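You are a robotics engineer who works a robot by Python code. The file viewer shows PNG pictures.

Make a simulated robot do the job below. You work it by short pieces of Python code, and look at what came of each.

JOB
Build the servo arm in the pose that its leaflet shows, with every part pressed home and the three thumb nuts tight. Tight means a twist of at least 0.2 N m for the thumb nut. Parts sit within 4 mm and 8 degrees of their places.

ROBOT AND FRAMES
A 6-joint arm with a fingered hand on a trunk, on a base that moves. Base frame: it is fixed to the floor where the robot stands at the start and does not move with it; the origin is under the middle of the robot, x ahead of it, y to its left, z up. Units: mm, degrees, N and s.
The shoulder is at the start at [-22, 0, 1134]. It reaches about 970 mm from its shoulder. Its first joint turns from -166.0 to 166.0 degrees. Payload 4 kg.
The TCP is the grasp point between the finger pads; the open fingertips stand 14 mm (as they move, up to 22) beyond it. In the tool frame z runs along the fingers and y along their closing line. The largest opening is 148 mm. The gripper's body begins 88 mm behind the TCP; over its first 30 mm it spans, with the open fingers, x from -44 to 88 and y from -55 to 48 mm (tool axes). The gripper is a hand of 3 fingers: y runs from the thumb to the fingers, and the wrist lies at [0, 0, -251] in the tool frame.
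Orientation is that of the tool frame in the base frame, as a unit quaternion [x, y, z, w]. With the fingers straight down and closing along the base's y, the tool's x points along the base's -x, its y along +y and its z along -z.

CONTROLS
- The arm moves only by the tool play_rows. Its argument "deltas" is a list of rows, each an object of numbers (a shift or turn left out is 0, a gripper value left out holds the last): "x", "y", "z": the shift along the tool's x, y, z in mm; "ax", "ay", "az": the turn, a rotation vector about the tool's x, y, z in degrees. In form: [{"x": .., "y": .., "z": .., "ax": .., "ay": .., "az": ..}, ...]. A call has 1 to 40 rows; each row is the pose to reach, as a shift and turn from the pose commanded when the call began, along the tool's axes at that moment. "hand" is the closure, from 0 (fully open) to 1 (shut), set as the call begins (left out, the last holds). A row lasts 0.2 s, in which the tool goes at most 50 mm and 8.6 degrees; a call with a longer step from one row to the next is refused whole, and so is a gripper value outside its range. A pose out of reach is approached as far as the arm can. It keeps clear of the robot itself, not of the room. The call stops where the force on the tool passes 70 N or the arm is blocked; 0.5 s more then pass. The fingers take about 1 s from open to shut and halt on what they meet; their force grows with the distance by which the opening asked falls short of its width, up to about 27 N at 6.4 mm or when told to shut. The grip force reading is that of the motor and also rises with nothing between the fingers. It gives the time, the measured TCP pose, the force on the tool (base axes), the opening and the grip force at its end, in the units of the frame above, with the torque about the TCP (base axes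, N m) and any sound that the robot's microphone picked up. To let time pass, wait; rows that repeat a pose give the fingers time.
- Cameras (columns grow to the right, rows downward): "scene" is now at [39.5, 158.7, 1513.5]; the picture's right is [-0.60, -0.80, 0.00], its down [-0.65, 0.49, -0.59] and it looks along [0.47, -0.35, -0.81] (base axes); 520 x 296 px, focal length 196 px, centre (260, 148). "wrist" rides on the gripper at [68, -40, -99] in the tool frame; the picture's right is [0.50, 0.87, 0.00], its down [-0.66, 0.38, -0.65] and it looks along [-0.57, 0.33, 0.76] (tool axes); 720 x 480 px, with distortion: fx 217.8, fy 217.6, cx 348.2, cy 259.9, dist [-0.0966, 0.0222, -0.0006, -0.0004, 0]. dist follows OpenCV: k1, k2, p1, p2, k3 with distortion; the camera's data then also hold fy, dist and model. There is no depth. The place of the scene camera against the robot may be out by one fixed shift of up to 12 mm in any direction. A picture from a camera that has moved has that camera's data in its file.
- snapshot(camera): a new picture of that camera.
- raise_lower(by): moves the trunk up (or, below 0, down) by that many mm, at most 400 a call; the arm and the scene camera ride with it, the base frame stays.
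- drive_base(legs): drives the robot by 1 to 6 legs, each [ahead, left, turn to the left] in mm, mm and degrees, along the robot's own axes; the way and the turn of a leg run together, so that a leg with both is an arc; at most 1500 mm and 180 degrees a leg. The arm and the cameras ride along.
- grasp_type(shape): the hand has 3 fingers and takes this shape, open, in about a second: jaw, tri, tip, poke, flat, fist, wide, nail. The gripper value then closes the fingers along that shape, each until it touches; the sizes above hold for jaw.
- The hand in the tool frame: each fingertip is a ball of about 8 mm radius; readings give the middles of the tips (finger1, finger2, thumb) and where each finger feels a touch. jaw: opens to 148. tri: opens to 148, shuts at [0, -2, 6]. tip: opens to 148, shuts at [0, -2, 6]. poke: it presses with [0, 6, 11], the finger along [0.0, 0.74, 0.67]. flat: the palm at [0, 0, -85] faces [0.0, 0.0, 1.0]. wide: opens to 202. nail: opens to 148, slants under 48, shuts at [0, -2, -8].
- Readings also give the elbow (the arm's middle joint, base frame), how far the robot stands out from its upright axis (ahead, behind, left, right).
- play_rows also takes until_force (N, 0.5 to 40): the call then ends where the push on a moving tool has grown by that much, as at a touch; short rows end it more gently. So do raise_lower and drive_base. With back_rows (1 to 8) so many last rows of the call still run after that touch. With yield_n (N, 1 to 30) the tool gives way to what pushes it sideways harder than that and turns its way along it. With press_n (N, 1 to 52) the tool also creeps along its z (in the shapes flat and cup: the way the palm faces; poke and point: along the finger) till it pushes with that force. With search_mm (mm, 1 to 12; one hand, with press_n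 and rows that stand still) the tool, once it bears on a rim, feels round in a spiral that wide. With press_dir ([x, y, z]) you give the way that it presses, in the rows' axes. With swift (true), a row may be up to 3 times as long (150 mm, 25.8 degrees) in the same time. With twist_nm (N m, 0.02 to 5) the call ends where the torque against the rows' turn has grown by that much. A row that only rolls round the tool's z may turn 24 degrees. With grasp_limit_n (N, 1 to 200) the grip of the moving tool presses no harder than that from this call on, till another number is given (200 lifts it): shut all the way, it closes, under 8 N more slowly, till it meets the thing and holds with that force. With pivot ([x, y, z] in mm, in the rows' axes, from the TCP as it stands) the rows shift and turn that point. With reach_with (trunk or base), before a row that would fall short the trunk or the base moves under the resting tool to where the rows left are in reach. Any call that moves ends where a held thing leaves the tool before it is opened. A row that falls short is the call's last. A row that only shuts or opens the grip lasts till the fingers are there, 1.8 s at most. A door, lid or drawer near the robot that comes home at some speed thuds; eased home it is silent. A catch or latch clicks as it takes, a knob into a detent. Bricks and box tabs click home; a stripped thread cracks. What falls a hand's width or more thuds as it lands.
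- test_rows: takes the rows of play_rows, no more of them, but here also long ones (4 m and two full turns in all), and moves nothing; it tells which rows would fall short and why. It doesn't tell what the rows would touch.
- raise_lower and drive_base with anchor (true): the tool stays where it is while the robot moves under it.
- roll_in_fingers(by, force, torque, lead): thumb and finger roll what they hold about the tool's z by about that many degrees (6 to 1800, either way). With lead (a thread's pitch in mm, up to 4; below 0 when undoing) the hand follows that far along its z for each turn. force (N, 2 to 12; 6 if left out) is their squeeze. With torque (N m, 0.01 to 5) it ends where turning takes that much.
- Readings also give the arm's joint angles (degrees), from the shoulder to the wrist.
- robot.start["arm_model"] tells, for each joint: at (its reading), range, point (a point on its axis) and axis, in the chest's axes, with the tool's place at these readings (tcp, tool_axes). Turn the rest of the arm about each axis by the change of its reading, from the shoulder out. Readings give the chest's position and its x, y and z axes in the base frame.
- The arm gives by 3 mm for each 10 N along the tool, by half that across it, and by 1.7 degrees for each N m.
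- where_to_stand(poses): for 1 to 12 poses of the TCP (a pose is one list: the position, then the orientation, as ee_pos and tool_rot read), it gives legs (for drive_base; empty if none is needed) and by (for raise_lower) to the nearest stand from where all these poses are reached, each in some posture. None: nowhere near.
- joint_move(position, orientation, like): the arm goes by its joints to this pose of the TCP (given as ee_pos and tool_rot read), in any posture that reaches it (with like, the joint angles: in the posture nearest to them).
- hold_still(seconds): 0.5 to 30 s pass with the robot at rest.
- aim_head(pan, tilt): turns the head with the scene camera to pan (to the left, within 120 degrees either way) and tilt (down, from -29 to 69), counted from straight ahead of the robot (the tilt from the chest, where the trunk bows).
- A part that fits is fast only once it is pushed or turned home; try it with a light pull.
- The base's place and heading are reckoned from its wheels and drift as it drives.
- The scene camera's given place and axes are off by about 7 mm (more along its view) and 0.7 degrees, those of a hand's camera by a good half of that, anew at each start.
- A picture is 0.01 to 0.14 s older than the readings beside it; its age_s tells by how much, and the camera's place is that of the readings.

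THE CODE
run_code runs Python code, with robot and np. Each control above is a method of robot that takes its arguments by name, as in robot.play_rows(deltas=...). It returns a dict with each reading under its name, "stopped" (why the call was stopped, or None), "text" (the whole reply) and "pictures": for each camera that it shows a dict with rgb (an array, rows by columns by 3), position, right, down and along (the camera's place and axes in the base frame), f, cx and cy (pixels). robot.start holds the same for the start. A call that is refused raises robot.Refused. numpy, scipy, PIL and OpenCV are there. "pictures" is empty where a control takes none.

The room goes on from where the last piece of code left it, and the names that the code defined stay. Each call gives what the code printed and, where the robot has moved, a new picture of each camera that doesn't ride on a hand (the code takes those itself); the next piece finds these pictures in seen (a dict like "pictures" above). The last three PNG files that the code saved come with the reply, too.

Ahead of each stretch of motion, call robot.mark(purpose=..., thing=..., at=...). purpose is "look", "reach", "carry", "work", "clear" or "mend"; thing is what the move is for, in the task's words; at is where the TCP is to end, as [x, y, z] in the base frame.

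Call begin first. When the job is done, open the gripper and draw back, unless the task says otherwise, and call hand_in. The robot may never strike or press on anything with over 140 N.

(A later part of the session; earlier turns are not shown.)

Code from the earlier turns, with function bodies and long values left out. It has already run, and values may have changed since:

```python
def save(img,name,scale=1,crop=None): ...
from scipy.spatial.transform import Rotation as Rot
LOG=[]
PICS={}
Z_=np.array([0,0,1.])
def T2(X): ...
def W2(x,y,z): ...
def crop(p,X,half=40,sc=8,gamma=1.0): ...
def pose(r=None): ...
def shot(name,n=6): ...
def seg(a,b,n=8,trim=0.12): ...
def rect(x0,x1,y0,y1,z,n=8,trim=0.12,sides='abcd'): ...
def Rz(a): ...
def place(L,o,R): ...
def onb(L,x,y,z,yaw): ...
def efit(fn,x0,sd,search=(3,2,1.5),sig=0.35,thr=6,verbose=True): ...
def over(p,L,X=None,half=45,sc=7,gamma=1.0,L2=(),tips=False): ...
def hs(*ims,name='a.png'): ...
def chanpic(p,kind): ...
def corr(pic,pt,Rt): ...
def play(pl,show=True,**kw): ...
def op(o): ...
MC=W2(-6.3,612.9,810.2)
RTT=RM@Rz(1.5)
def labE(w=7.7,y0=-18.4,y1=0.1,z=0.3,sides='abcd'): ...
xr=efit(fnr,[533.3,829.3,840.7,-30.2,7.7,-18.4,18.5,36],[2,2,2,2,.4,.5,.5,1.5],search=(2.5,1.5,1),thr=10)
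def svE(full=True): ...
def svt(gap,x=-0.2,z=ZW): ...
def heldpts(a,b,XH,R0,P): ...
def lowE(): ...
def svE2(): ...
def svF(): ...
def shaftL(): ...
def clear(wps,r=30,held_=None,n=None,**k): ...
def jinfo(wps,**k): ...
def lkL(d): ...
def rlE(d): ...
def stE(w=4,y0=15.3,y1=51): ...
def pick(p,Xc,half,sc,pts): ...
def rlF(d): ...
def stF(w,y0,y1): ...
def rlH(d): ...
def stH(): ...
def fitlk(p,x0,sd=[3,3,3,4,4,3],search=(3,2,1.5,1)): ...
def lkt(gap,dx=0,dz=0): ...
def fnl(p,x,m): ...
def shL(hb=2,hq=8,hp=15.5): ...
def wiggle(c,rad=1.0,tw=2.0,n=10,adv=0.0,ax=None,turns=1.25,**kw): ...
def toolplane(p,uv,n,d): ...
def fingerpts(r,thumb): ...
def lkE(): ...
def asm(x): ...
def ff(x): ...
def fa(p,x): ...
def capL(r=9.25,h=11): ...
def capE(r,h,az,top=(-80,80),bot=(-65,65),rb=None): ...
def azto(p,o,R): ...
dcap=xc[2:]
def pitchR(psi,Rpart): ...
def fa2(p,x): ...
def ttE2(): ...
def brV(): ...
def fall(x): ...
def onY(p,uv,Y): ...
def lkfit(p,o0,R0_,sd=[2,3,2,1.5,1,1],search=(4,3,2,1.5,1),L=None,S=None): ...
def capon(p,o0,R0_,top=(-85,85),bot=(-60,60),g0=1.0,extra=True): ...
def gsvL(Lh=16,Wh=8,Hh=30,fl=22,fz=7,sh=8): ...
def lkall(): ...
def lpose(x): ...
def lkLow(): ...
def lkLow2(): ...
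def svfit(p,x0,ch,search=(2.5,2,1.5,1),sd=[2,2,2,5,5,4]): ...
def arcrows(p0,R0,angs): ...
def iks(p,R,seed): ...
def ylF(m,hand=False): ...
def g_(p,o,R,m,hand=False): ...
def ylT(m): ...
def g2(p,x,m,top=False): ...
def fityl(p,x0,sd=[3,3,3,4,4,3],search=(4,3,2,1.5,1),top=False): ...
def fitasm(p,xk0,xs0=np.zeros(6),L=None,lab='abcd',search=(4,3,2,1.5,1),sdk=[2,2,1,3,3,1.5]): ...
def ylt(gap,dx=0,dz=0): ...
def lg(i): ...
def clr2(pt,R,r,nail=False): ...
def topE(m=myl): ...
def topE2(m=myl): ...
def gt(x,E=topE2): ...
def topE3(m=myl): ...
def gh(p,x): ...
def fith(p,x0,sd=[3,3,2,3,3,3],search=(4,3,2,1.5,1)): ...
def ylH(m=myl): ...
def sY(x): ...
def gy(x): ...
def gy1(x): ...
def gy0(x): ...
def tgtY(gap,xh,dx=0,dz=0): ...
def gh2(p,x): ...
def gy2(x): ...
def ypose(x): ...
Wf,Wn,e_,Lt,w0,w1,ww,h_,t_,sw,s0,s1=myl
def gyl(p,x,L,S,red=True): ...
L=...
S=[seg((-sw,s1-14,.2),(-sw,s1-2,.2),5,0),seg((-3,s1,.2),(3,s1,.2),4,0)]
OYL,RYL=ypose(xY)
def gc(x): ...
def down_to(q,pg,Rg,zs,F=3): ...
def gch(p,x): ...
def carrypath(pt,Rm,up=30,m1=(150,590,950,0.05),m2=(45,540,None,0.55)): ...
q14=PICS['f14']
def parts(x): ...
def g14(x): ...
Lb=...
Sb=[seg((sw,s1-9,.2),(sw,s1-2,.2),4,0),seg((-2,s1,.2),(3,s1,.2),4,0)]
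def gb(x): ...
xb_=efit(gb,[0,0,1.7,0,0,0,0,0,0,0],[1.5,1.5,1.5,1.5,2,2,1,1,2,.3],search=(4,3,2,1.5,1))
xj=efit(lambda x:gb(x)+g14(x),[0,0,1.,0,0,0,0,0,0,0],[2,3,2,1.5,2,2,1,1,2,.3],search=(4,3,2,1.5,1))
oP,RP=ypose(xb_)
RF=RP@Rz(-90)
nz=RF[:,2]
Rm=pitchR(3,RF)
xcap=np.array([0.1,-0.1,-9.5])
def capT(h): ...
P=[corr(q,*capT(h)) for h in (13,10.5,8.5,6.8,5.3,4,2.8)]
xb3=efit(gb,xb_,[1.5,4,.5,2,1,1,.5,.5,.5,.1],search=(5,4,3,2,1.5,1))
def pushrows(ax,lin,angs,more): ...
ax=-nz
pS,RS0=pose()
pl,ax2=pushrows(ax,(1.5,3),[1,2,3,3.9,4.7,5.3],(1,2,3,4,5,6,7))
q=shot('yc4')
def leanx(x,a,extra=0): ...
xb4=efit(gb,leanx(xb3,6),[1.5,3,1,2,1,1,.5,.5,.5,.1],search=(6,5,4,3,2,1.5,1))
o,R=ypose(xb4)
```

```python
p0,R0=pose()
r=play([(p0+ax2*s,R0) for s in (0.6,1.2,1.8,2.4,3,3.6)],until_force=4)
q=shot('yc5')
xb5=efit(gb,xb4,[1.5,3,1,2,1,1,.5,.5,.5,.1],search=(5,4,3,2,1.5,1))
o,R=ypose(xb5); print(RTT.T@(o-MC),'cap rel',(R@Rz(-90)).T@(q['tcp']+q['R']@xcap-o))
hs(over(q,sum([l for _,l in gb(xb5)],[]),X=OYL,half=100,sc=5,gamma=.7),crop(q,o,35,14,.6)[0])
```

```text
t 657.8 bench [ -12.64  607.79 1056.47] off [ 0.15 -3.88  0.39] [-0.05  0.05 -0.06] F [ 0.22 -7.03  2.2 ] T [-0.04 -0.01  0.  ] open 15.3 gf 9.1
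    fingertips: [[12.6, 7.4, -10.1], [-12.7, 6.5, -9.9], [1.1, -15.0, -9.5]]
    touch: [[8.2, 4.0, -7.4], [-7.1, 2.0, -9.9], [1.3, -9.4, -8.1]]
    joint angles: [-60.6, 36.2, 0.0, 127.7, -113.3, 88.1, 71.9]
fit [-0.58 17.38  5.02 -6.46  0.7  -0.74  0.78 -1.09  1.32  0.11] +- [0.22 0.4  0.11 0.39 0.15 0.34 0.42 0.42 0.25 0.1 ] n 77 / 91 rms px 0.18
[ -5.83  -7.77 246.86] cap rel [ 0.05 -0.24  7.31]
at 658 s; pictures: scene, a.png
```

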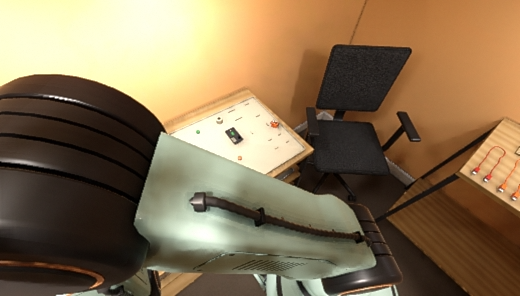

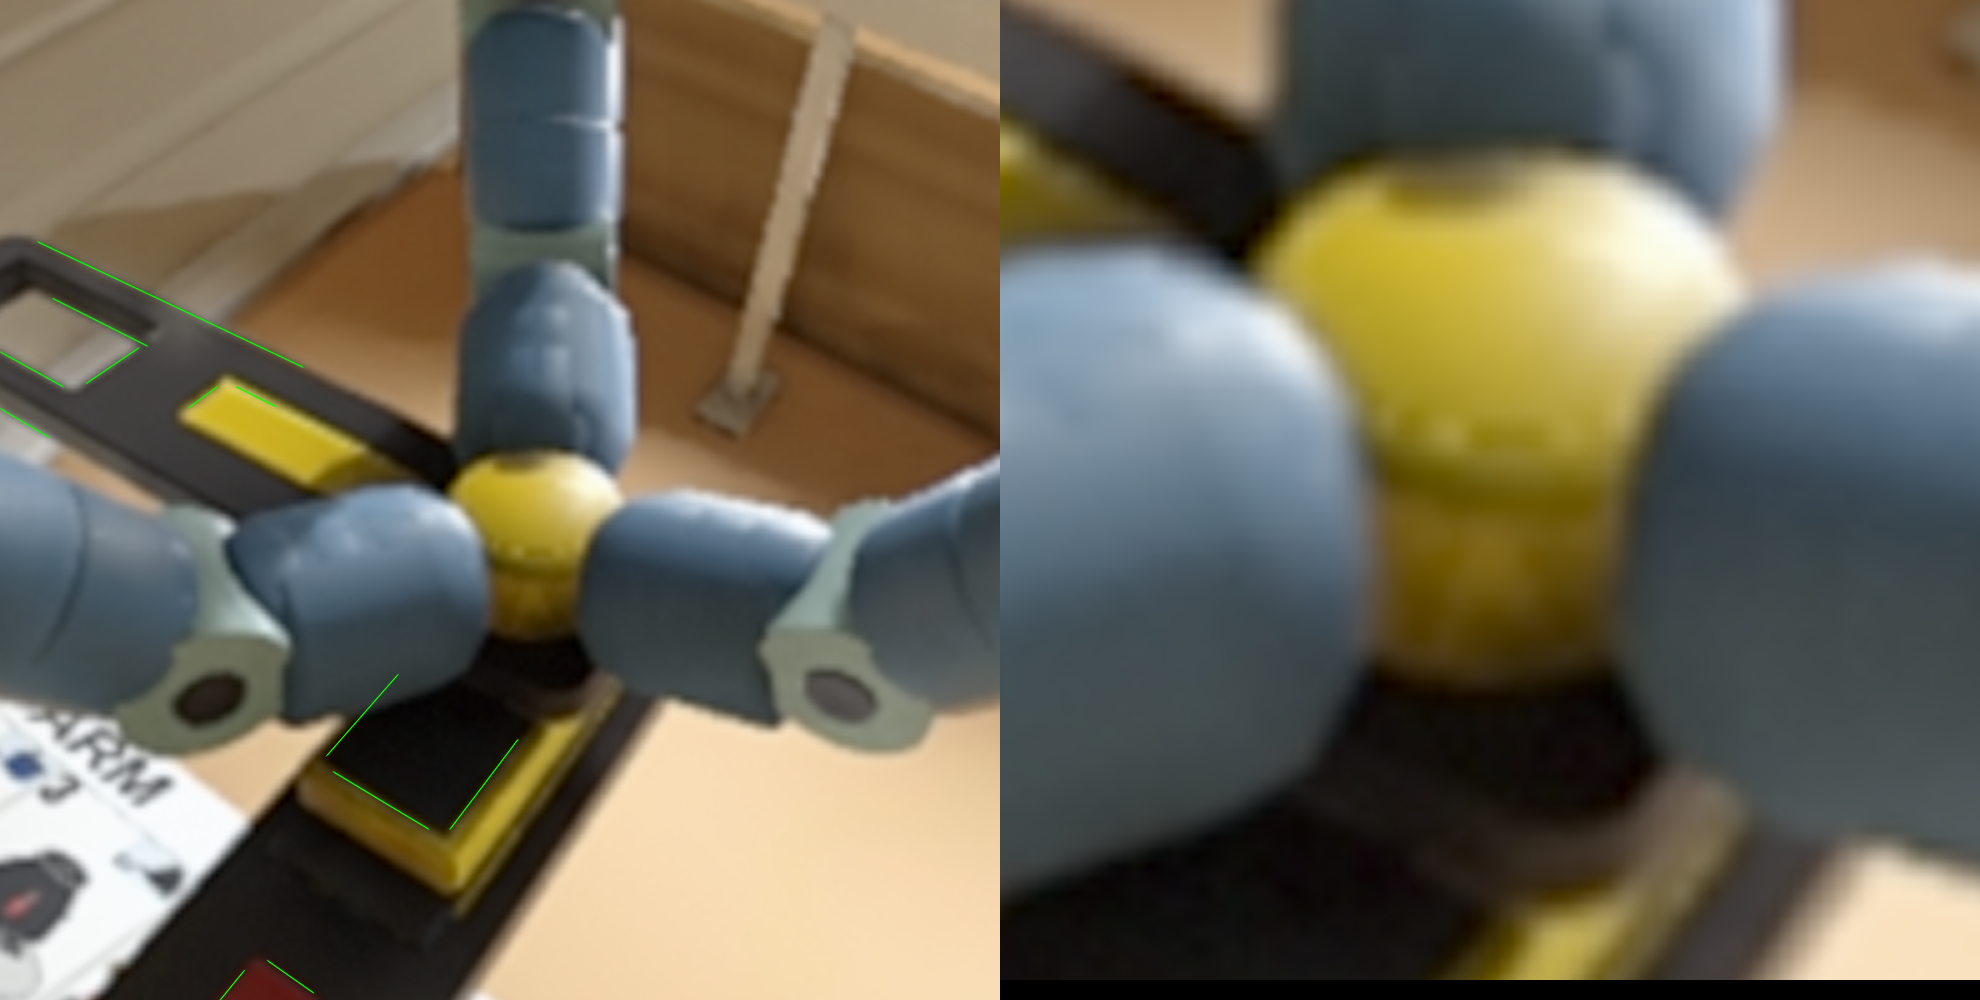

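```python
for i in range(260,269):
    r_=LOG[i]; print(i,T2(r_['ee_pos']).round(1),T2(np.array(r_['wrist_force'])).round(1),r_.get('mean force'),[l for l in r_['text'].split('\n') if 'heard' in l])
for i,r_ in enumerate(LOG):
    if 'heard' in r_['text']: print(i,r_['time_s'],T2(r_['ee_pos']).round(),T2(np.array(r_['wrist_force'])).round(1),[l for l in r_['text'].split('\n') if 'heard' in l])
save(q['rgb'],'a.png',2)
```

```text
260 [ -9.6 586.5 959.2] [-0.3  0.6  0. ] None []
261 [ -9.4 612.5 959.4] [ 0.1 -1.  -0.5] None []
262 [ -8.1 614.8 959.9] [-1.1 -4.4 -0.5] None []
263 [ -8.1 596.8 959.7] [-0.4  0.   0.2] None []
264 [ -9.8 600.  961. ] [-0.4 -1.8 -0.6] None []
265 [ -9.5 601.8 959. ] [-1.7 -6.1  2.1] None []
266 [-10.2 602.7 960.4] [-0.3 -7.6  1.2] None []
267 [-10.2 604.1 961.6] [ -0.8 -11.    2.1] None ['heard: snap']
268 [ -0.8 566.5 971. ] [0.2 0.7 0.9] None []
15 35.0 [  5. 604. 846.] [-0.9 -0.6  1.2] ['heard: snap']
217 437.6 [ -4. 611. 898.] [-0.6 -2.6  5. ] ['heard: snap']
237 485.1 [-13. 619. 950.] [-0.1 -1.6  0.4] ['heard: snap']
255 524.1 [ -7. 619. 961.] [-2.  -3.3 -0.5] ['heard: snap']
267 549.7 [-10. 604. 962.] [ -0.8 -11.    2.1] ['heard: snap']
276 570.7 [ -19.  609. 1046.] [-0.2 -3.  -2.1] ['heard: snap']
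285 593.2 [  15.  547. 1059.] [1.  0.1 0. ] ['heard: thud']
300 634.1 [ -12.  608. 1055.] [ 0.7 -3.9 -1.5] ['heard: snap']
at 658 s; pictures: a.png
```

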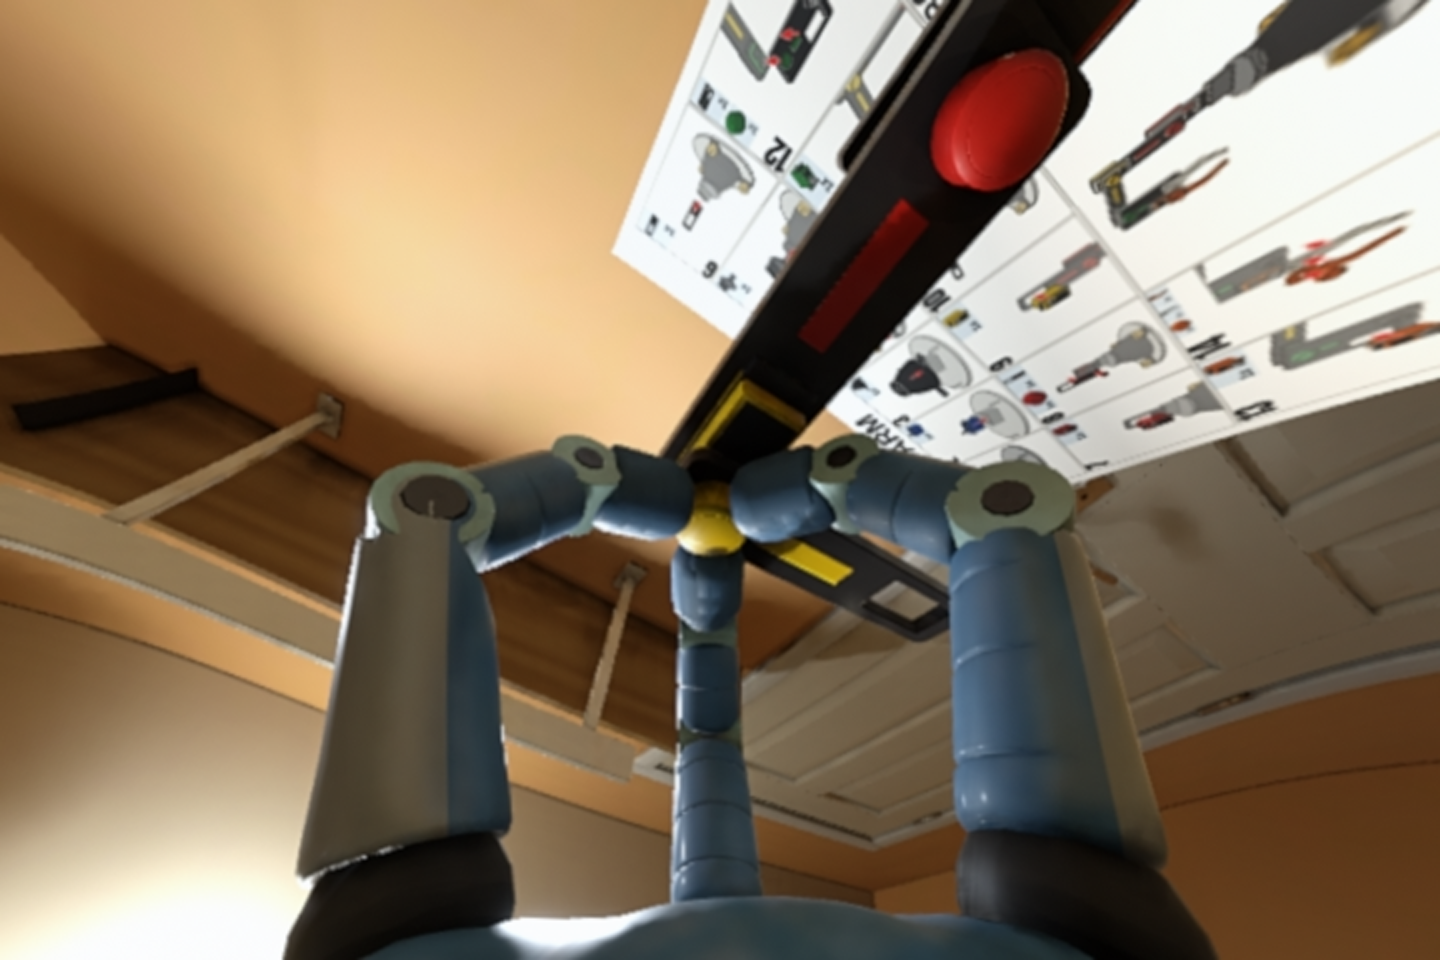

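```python
p0,R0=pose()
r=play([(p0+ax2*s-Z_*0.12*s,R0) for s in (0.7,1.4,2.1,2.8,3.4)],until_force=4,grasp_limit_n=16,hand=1.0)
q=shot('yc6')
xb6=efit(gb,xb5,[1.5,3,1,2,1,1,.5,.5,.5,.1],search=(5,4,3,2,1.5,1))
o,R=ypose(xb6); print(RTT.T@(o-MC),'cap rel',(R@Rz(-90)).T@(q['tcp']+q['R']@xcap-o))
hs(over(q,sum([l for _,l in gb(xb6)],[]),X=OYL,half=100,sc=5,gamma=.7),crop(q,o,35,14,.6)[0])
```

```text
t 659.0 bench [ -12.81  610.3  1057.6 ] off [-0.39 -4.75  2.09] [-0.07  0.02  0.04] F [-0.42 -8.33  4.4 ] T [-0.06 -0.02 -0.03] open 15.1 gf 16.5
    fingertips: [[11.8, 6.7, -9.8], [-12.9, 6.1, -9.0], [1.1, -15.0, -9.5]]
    touch: [[8.1, 5.4, -6.0], [-8.5, 4.0, -7.9], [1.2, -9.7, -5.5]]
    joint angles: [-60.2, 36.2, 0.0, 127.3, -113.7, 87.8, 71.5]
fit [-1.15 19.98  6.08 -7.14  0.86 -1.    1.02 -1.14  1.35  0.12] +- [0.23 0.38 0.11 0.39 0.17 0.36 0.41 0.43 0.26 0.1 ] n 77 / 91 rms px 0.16
[ -6.41  -5.18 247.92] cap rel [ 0.18 -0.34  7.04]
at 659 s; pictures: scene, a.png
```

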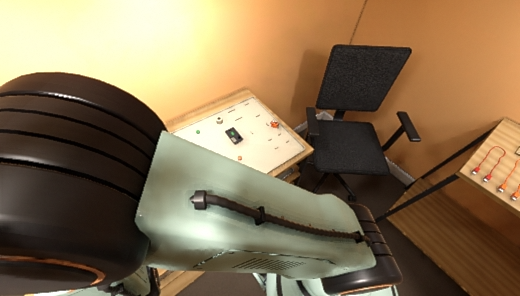

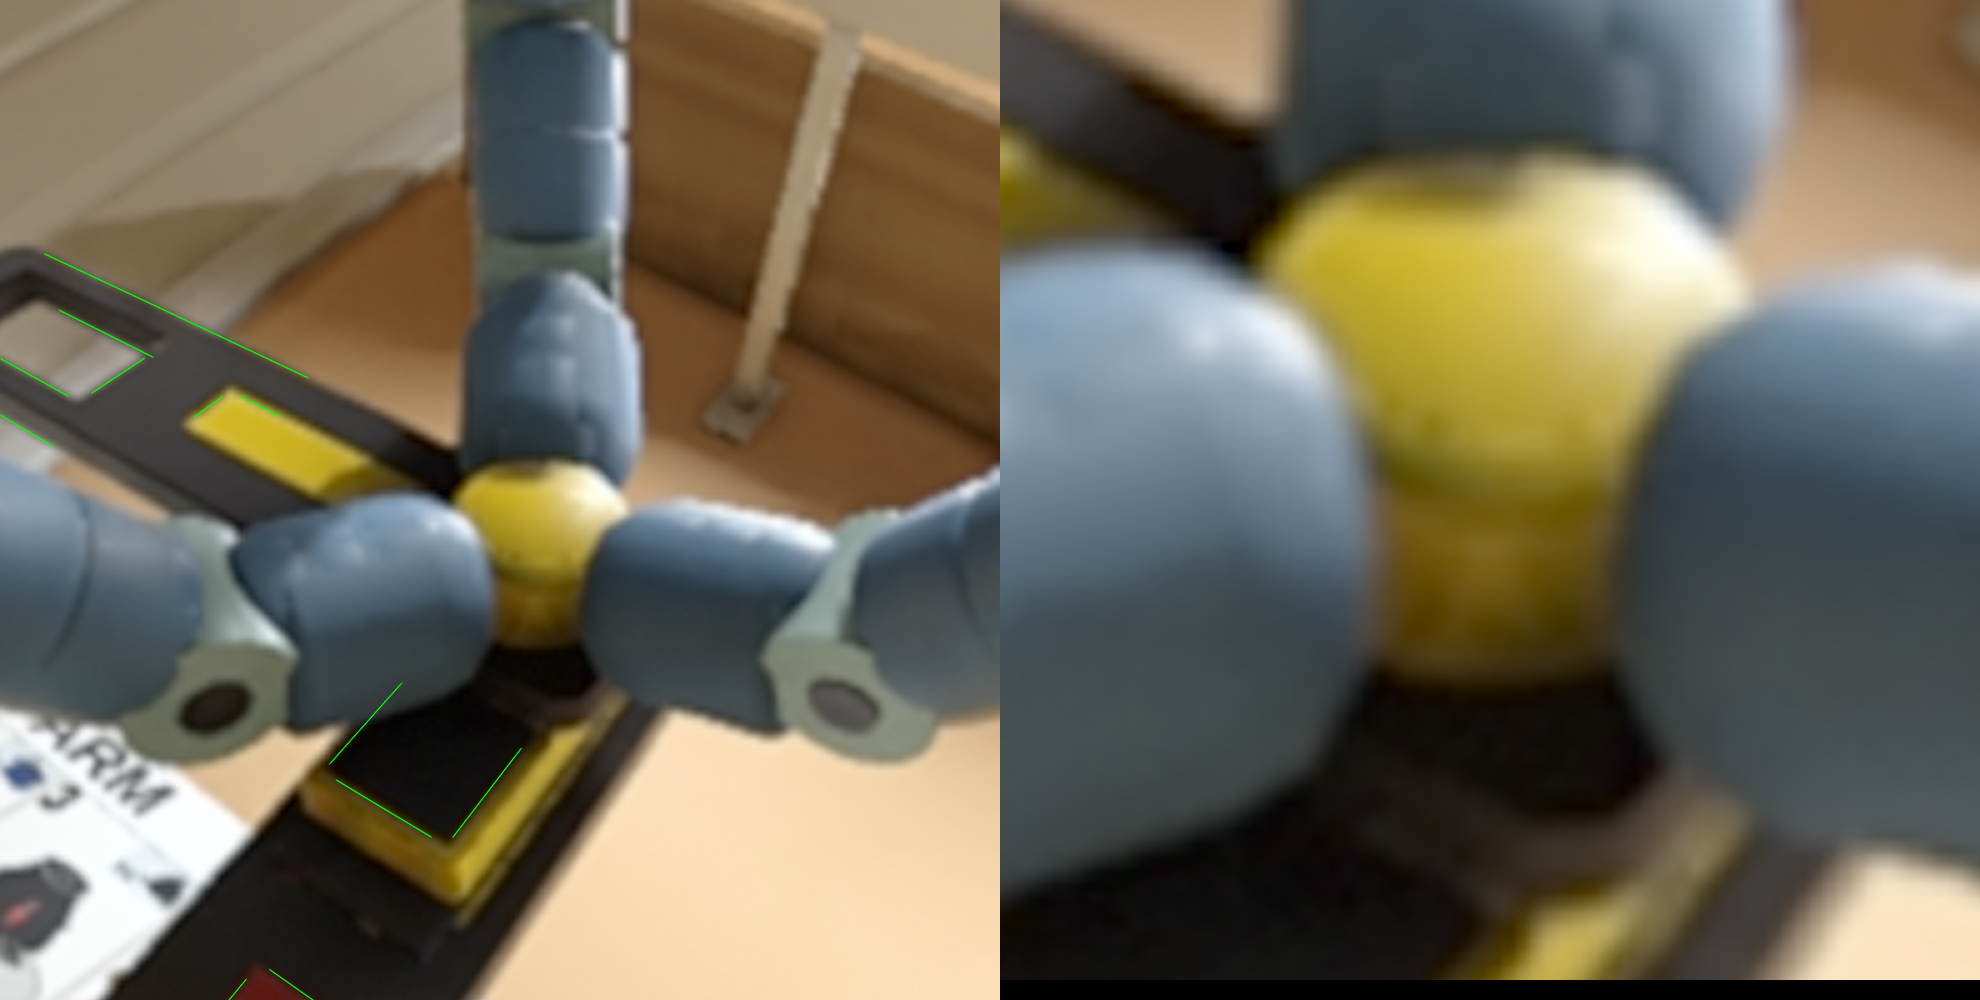

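```python
p0,R0=pose()
r=play([(p0-Z_*s,R0) for s in (0.8,1.6,2.4,3.2)])
q=shot('yc7')
xb7=efit(gb,xb6,[1.5,3,1,2,1,1,.5,.5,.5,.1],search=(5,4,3,2,1.5,1))
o,R=ypose(xb7); print(RTT.T@(o-MC),'cap rel',(R@Rz(-90)).T@(q['tcp']+q['R']@xcap-o))
hs(over(q,sum([l for _,l in gb(xb7)],[]),X=OYL,half=100,sc=5,gamma=.7),crop(q,o,35,14,.6)[0])
```

```text
t 660.1 bench [ -14.11  609.39 1055.26] off [-1.69 -5.66  2.96] [ 0.02  0.04 -0.05] F [ -0.69 -10.08  11.  ] T [-0.08 -0.03 -0.1 ] open 15.4 gf 16.3
    fingertips: [[11.8, 6.7, -9.8], [-13.5, 6.0, -8.9], [1.1, -15.0, -9.5]]
    touch: [[7.6, 5.0, -7.0], [-8.2, 3.4, -7.0], [1.0, -9.7, -5.6]]
    joint angles: [-60.3, 36.5, 0.0, 127.3, -113.6, 88.0, 71.8]
fit [-1.85 18.86  4.21 -7.3   0.67 -0.91  1.11 -1.01  1.22  0.15] +- [0.21 0.38 0.11 0.37 0.15 0.33 0.42 0.42 0.25 0.1 ] n 78 / 91 rms px 0.17
[ -7.11  -6.29 246.06] cap rel [-0.04 -0.77  6.93]
at 660 s; pictures: scene, a.png
```

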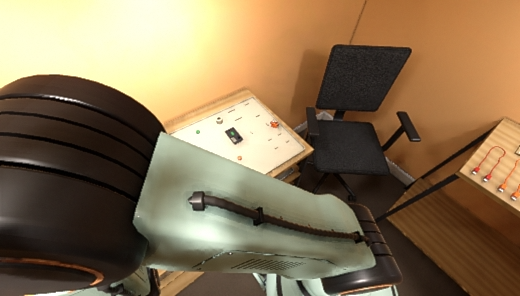

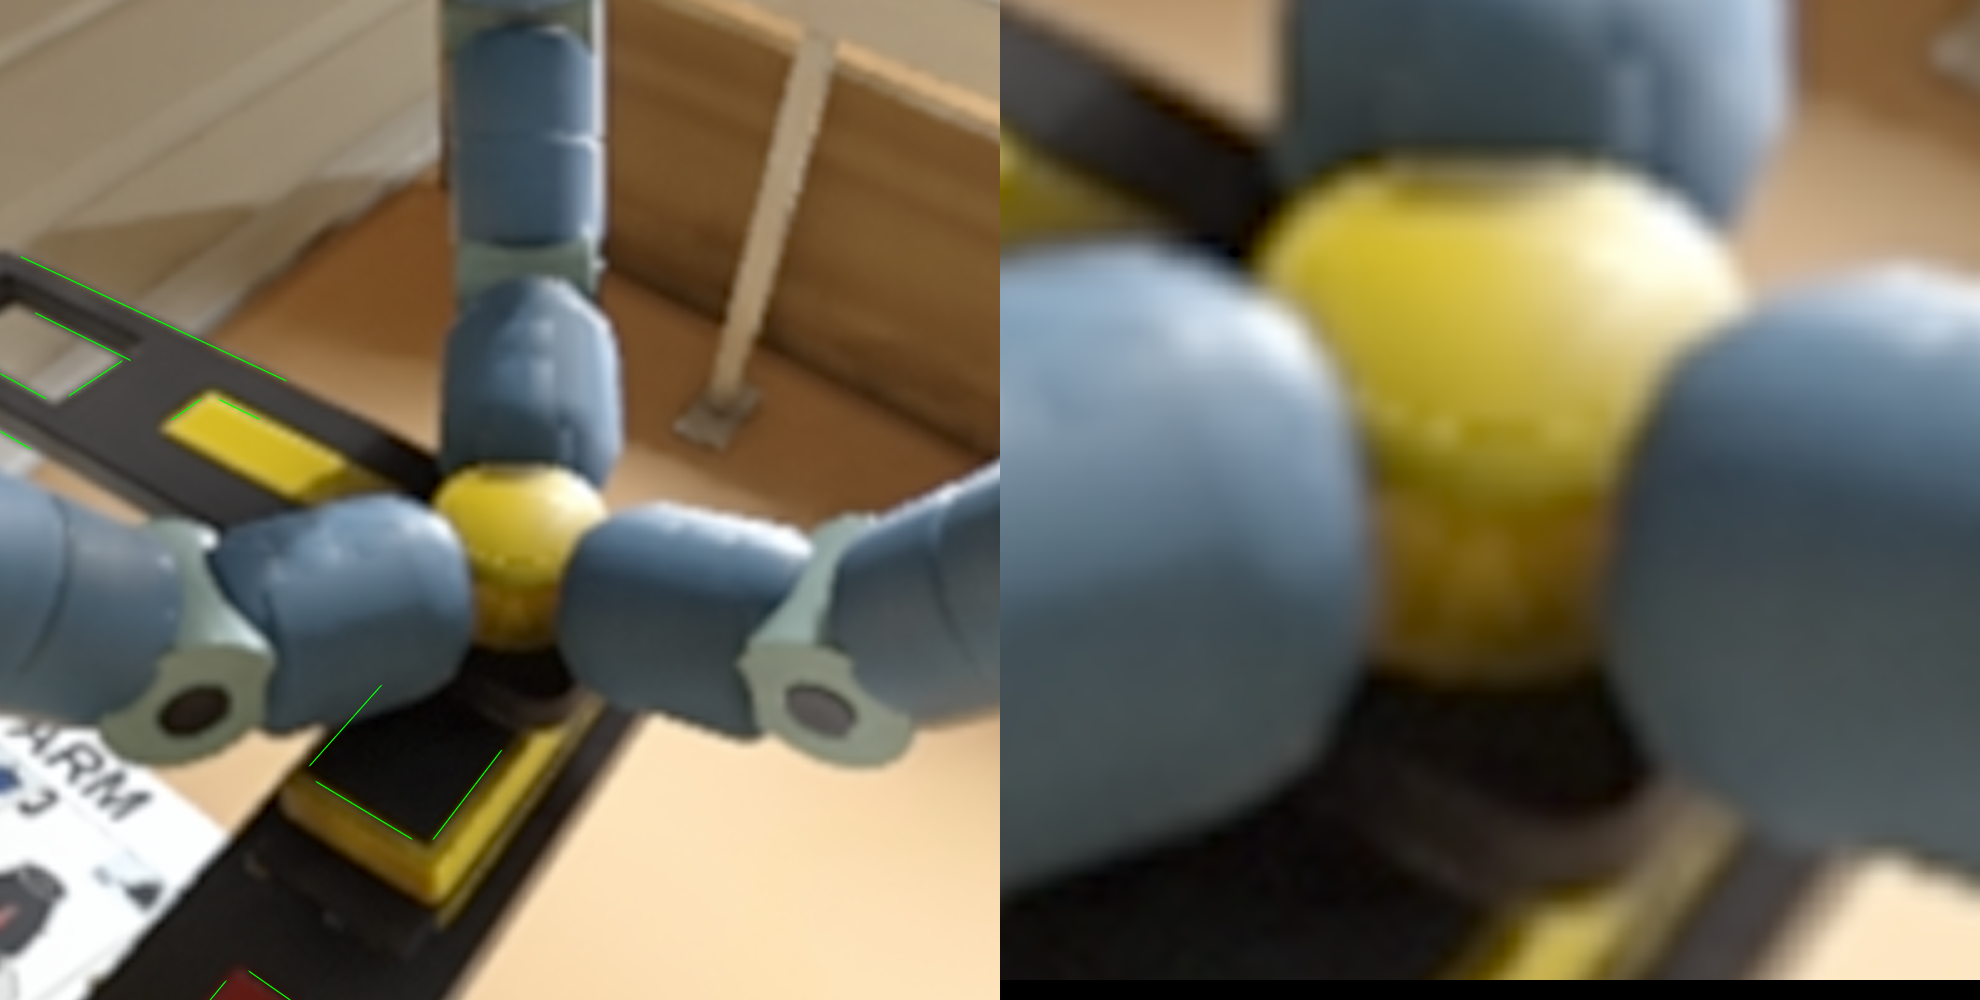

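```python
p0,R0=pose()
pe=pl[5+2][0]   # end of the arc
robot.mark(purpose='clear',thing='yellow cap',at=[float(v) for v in pS-ax*35])
tgt=pl[9][0]
rows=[(p0+(tgt-p0)*t,R0) for t in (0.2,0.45,0.72,1.0)]
r=play(rows)
rows=[pl[i] for i in (7,5,3,1)]+[(pS-ax*s,RS0) for s in (2,10,22,35)]
r=play(rows,hand=op(40))
q=shot('yc8')
xb8=efit(gb,xb3,[1.5,3,1,2,1,1,.5,.5,.5,.1],search=(5,4,3,2,1.5,1))
o,R=ypose(xb8); print(RTT.T@(o-MC))
def gcap(p,g,o,R,ch='y',top=(-85,85),bot=(-60,60)): return [(chanpic(p,ch),place(capE(*dcap,azto(p,o,R),top,bot),o+R@[g[1],g[2],g[0]+dcap[1]],R))]
g=efit(lambda g:gcap(q,g,o,R),[1,0,0],[3,.3,.3],search=(4,3,2,1.5,1))
hs(over(q,sum([l for _,l in gb(xb8)+gcap(q,g,o,R)],[]),X=OYL,half=100,sc=5,gamma=.7),crop(q,o,35,14,.6)[0])
```

```text
t 661.3 bench [ -14.24  602.11 1056.21] off [-0.52 -1.02 -0.3 ] [-0.07  0.11 -0.08] F [-0.43 -2.07 -1.2 ] T [-0.04  0.02 -0.01] open 13.6 gf 15.9
    fingertips: [[13.7, 5.8, -8.4], [-10.6, 6.0, -10.0], [1.1, -15.0, -9.5]]
    touch: [[8.7, 3.6, -7.8], [-6.3, 3.7, -7.6], [0.3, -11.2, -5.7]]
    joint angles: [-61.6, 36.2, 0.0, 128.1, -112.4, 88.5, 72.2]
t 663.4 bench [ -19.04  548.77 1052.3 ] off [ 0.28 -0.46  0.67] [ 0.18 -0.1  -0.  ] F [0.25 0.44 0.5 ] T [ 0.04  0.03 -0.01] open 40.7 gf 0.1
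    fingertips: [[25.0, 13.9, -8.4], [-24.0, 14.0, -8.2], [0.2, -27.9, -9.0]]
    joint angles: [-68.7, 41.0, 0.0, 130.2, -106.2, 97.7, 78.1]
    heard: snap
fit [-0.88 -0.34  1.23  0.28  0.28 -0.24  0.16 -0.81  1.16  0.07] +- [0.21 0.58 0.18 0.57 0.22 0.52 0.47 0.46 0.24 0.1 ] n 67 / 91 rms px 0.18
[ -6.14 -25.5  243.07]
fit [ 1.12 -0.49 -0.27] +- [0.48 0.2  0.16] n 28 / 34 rms px 0.24
at 663 s; pictures: scene, a.png
```

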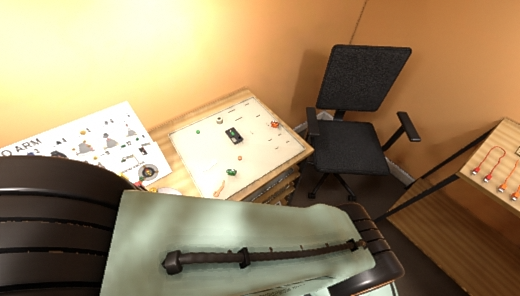

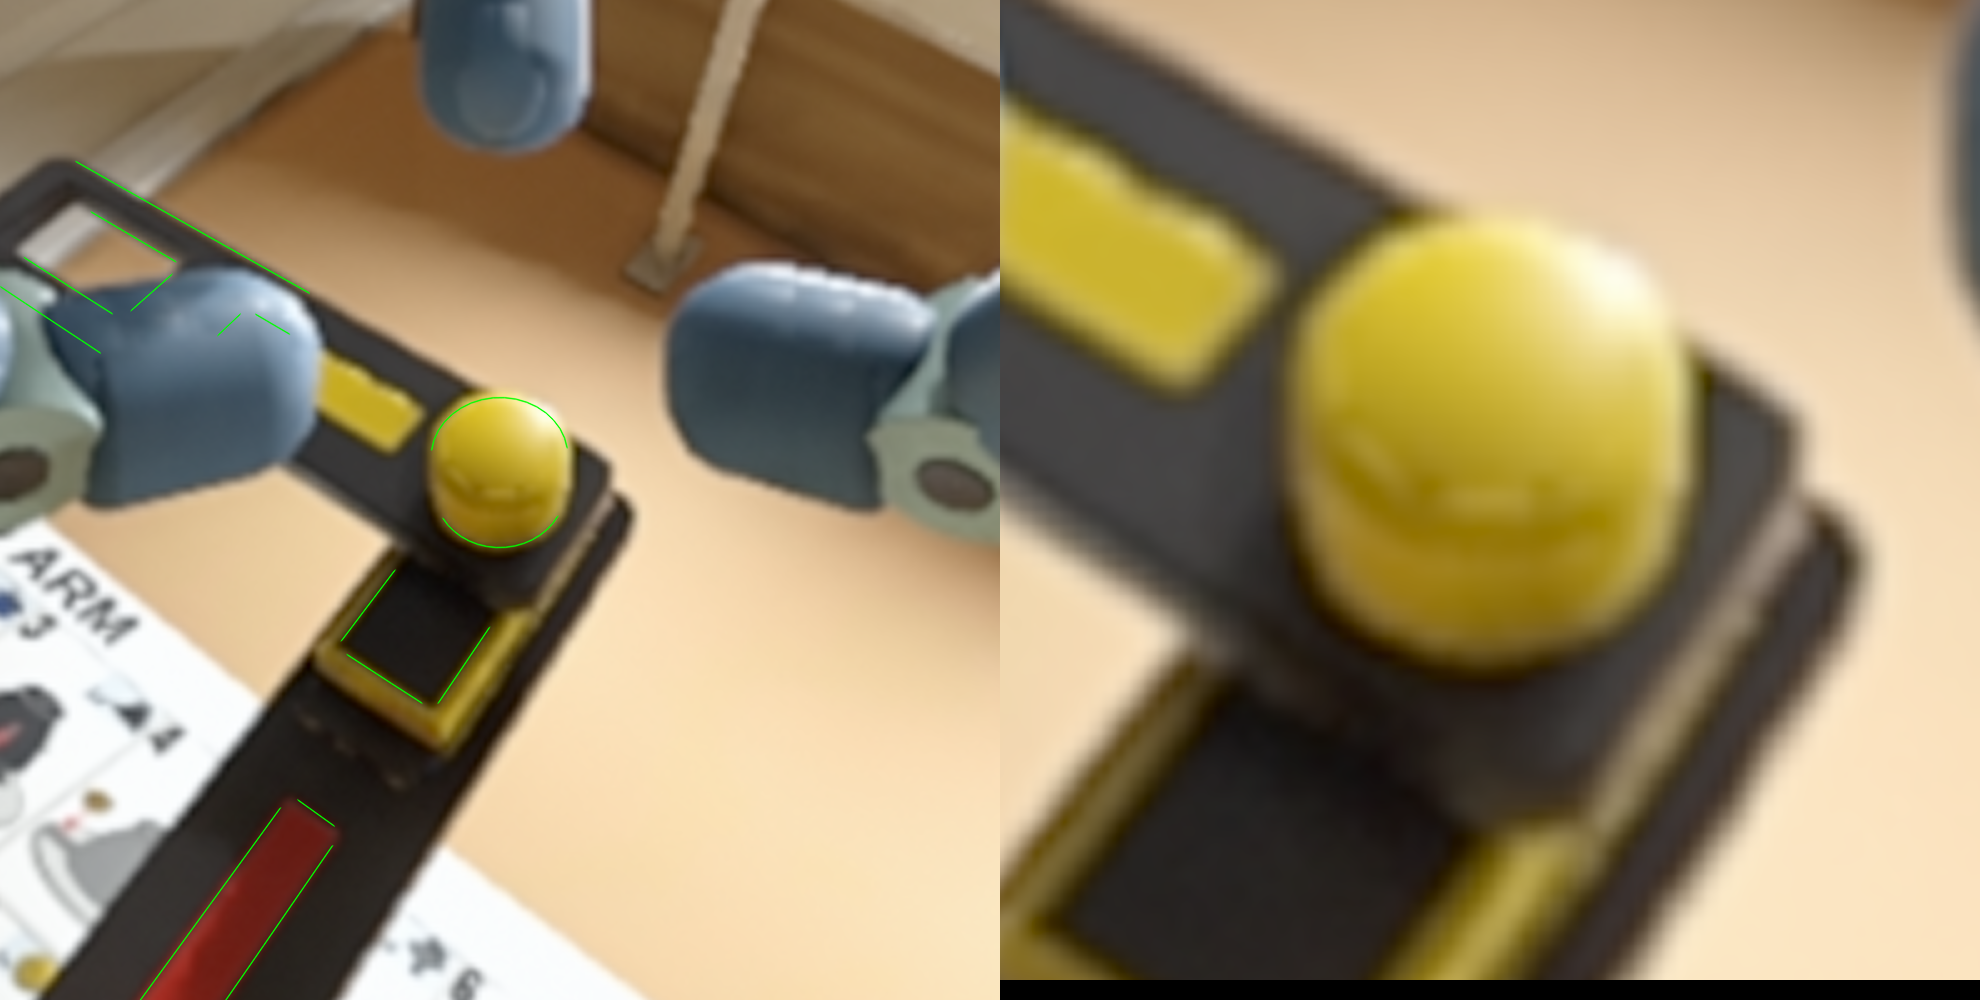

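```python
o,R,os_,Rr,ol=parts(xb8)
Lr=[seg((-15.1,20,-.5),(-15.1,70,-.5),8,0),seg((14.8,20,-5.6),(14.8,70,-5.6),8,0),seg((-10,-13,-5.5),(10,-13,-5.5),6,0)]
def gr(x):
    o_,R_=ol+Rr@x[:3],Rr@Rot.from_rotvec(x[3:6],degrees=True).as_matrix()
    return [(chanpic(q,'r'),place(lkE()[1],o_,R_))]+gcap(q,[x[6],0,0],o_,R_,'r',(-85,85),(-60,60))
xr_=efit(gr,np.zeros(7),[1,1,.5,.5,.5,1,3],search=(4,3,2,1.5,1))
def gyy(x):
    o_,R_=o+R@x[:3],R@Rot.from_rotvec(x[3:6],degrees=True).as_matrix()
    return [(chanpic(q,'y'),place([seg((-sw,s0+1,.2),(-sw,s0+12,.2),6,0),seg((sw,s0+1,.2),(sw,s0+18,.2),6,0),seg((-3,s0,.2),(3,s0,.2),5,0)],o_,R_))]+gcap(q,[x[6],0,0],o_,R_,'y',(-85,-10),(-60,60))
xy_=efit(gyy,np.zeros(7),[1,1,.5,.5,.5,.5,3],search=(4,3,2,1.5,1))
hs(over(q,sum([l for _,l in gr(xr_)],[]),X=ol,half=70,sc=7,gamma=.6),over(q,sum([l for _,l in gyy(xy_)],[])+place(capL(8.9,9.7),o+R@[0,0,9.7],R),X=o,half=35,sc=14,gamma=.6))
print(azto(q,o,R),azto(q,ol,Rr), R.T@(q['position']-o), Rr.T@(q['position']-ol))
```

```text
fit [ 0.47  0.08  0.36 -0.22 -0.07  0.69  1.64] +- [0.11 0.08 0.39 0.44 0.47 0.25 0.37] n 61 / 62 rms px 0.23
fit [ 0.28  0.03  0.41  0.25  0.2  -0.07 -1.28] +- [0.25 0.16 0.4  0.47 0.48 0.37 0.4 ] n 42 / 51 rms px 0.18
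-145.42894076639428 37.61894096531904 [-61.68 -42.5  132.61] [ 43.13  33.24 149.44]
at 663 s; pictures: a.png
```

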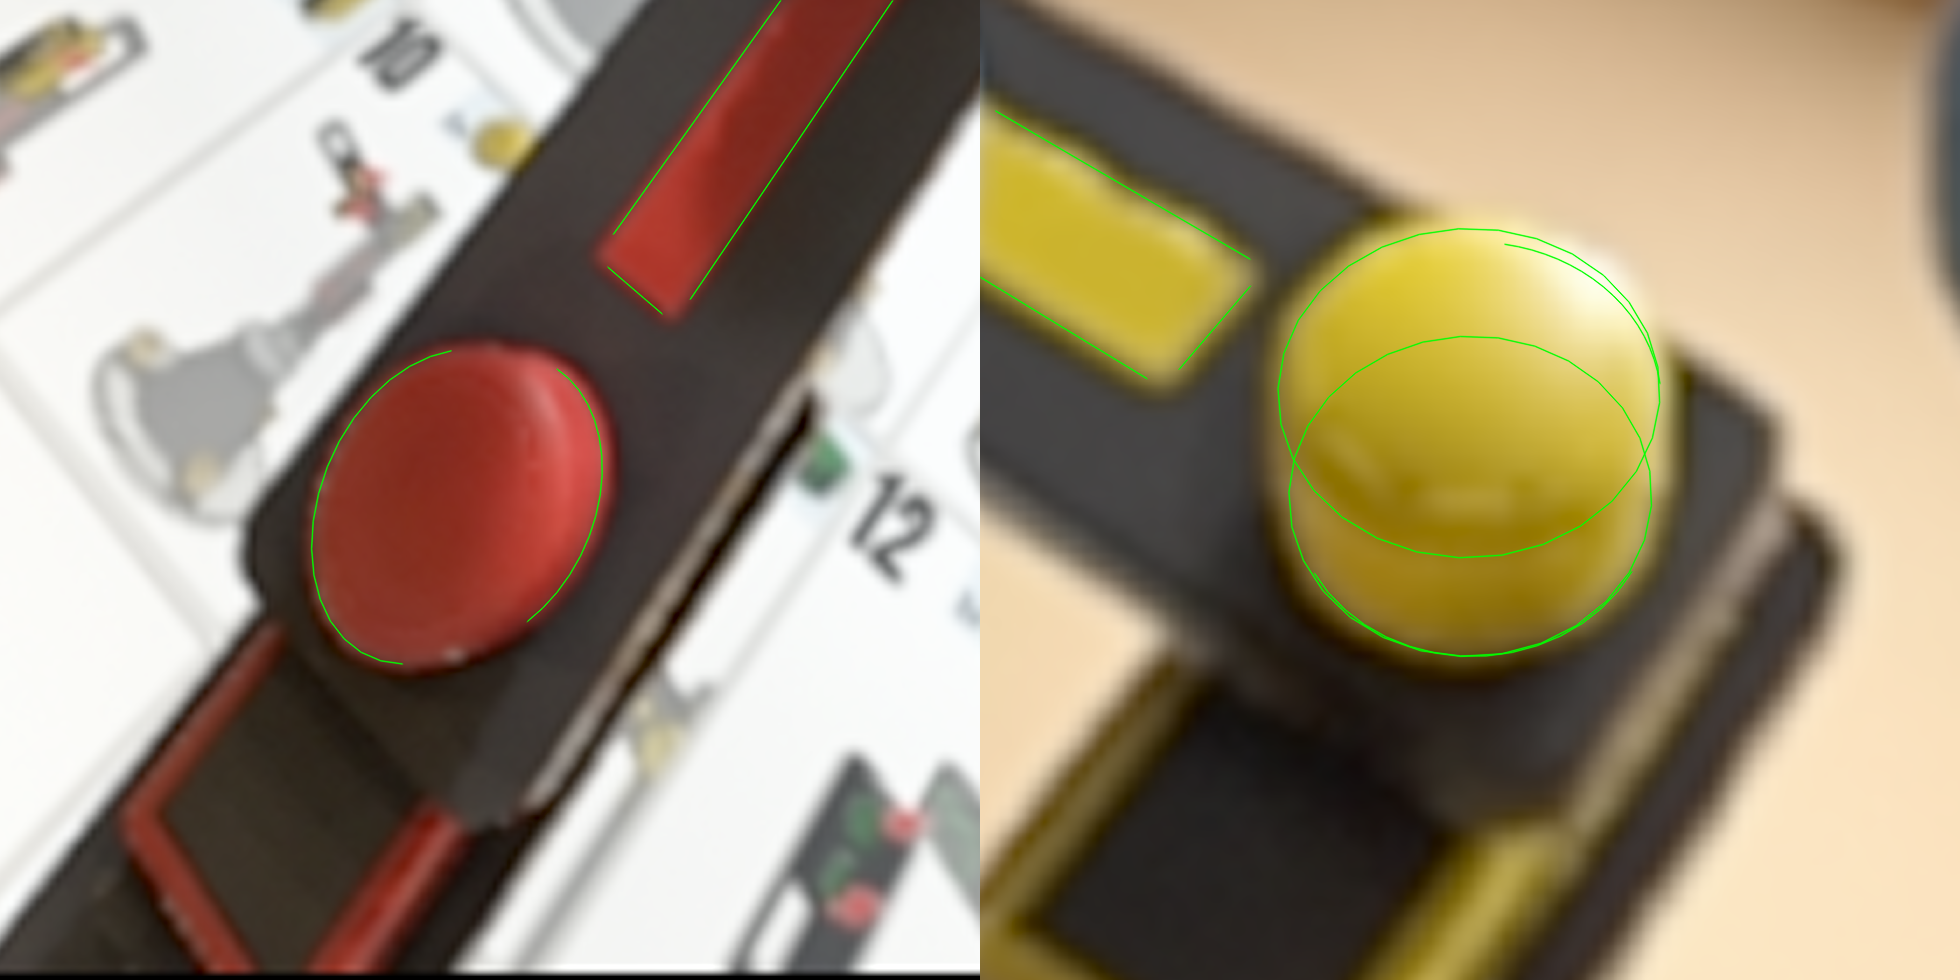

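```python
OYL,RYL=ypose(xb8); print(RTT.T@(OYL-MC))
Xg=W2(274.8,584.7,828)
Lg=onb(gsvL(15,7.5,30,21,7,7),274.8,584.7,834,-46-90)
hs(over(PICS['yc0'],Lg,half=75,sc=6),over(PICS['yc1'],Lg,half=100,sc=4.5),name='a.png')
hs(over(PICS['f14'],Lg,half=45,sc=10),over(PICS['f0'],Lg,half=40,sc=11),name='b.png')
```

```text
[ -6.14 -25.5  243.07]
at 663 s; pictures: a.png, b.png
```

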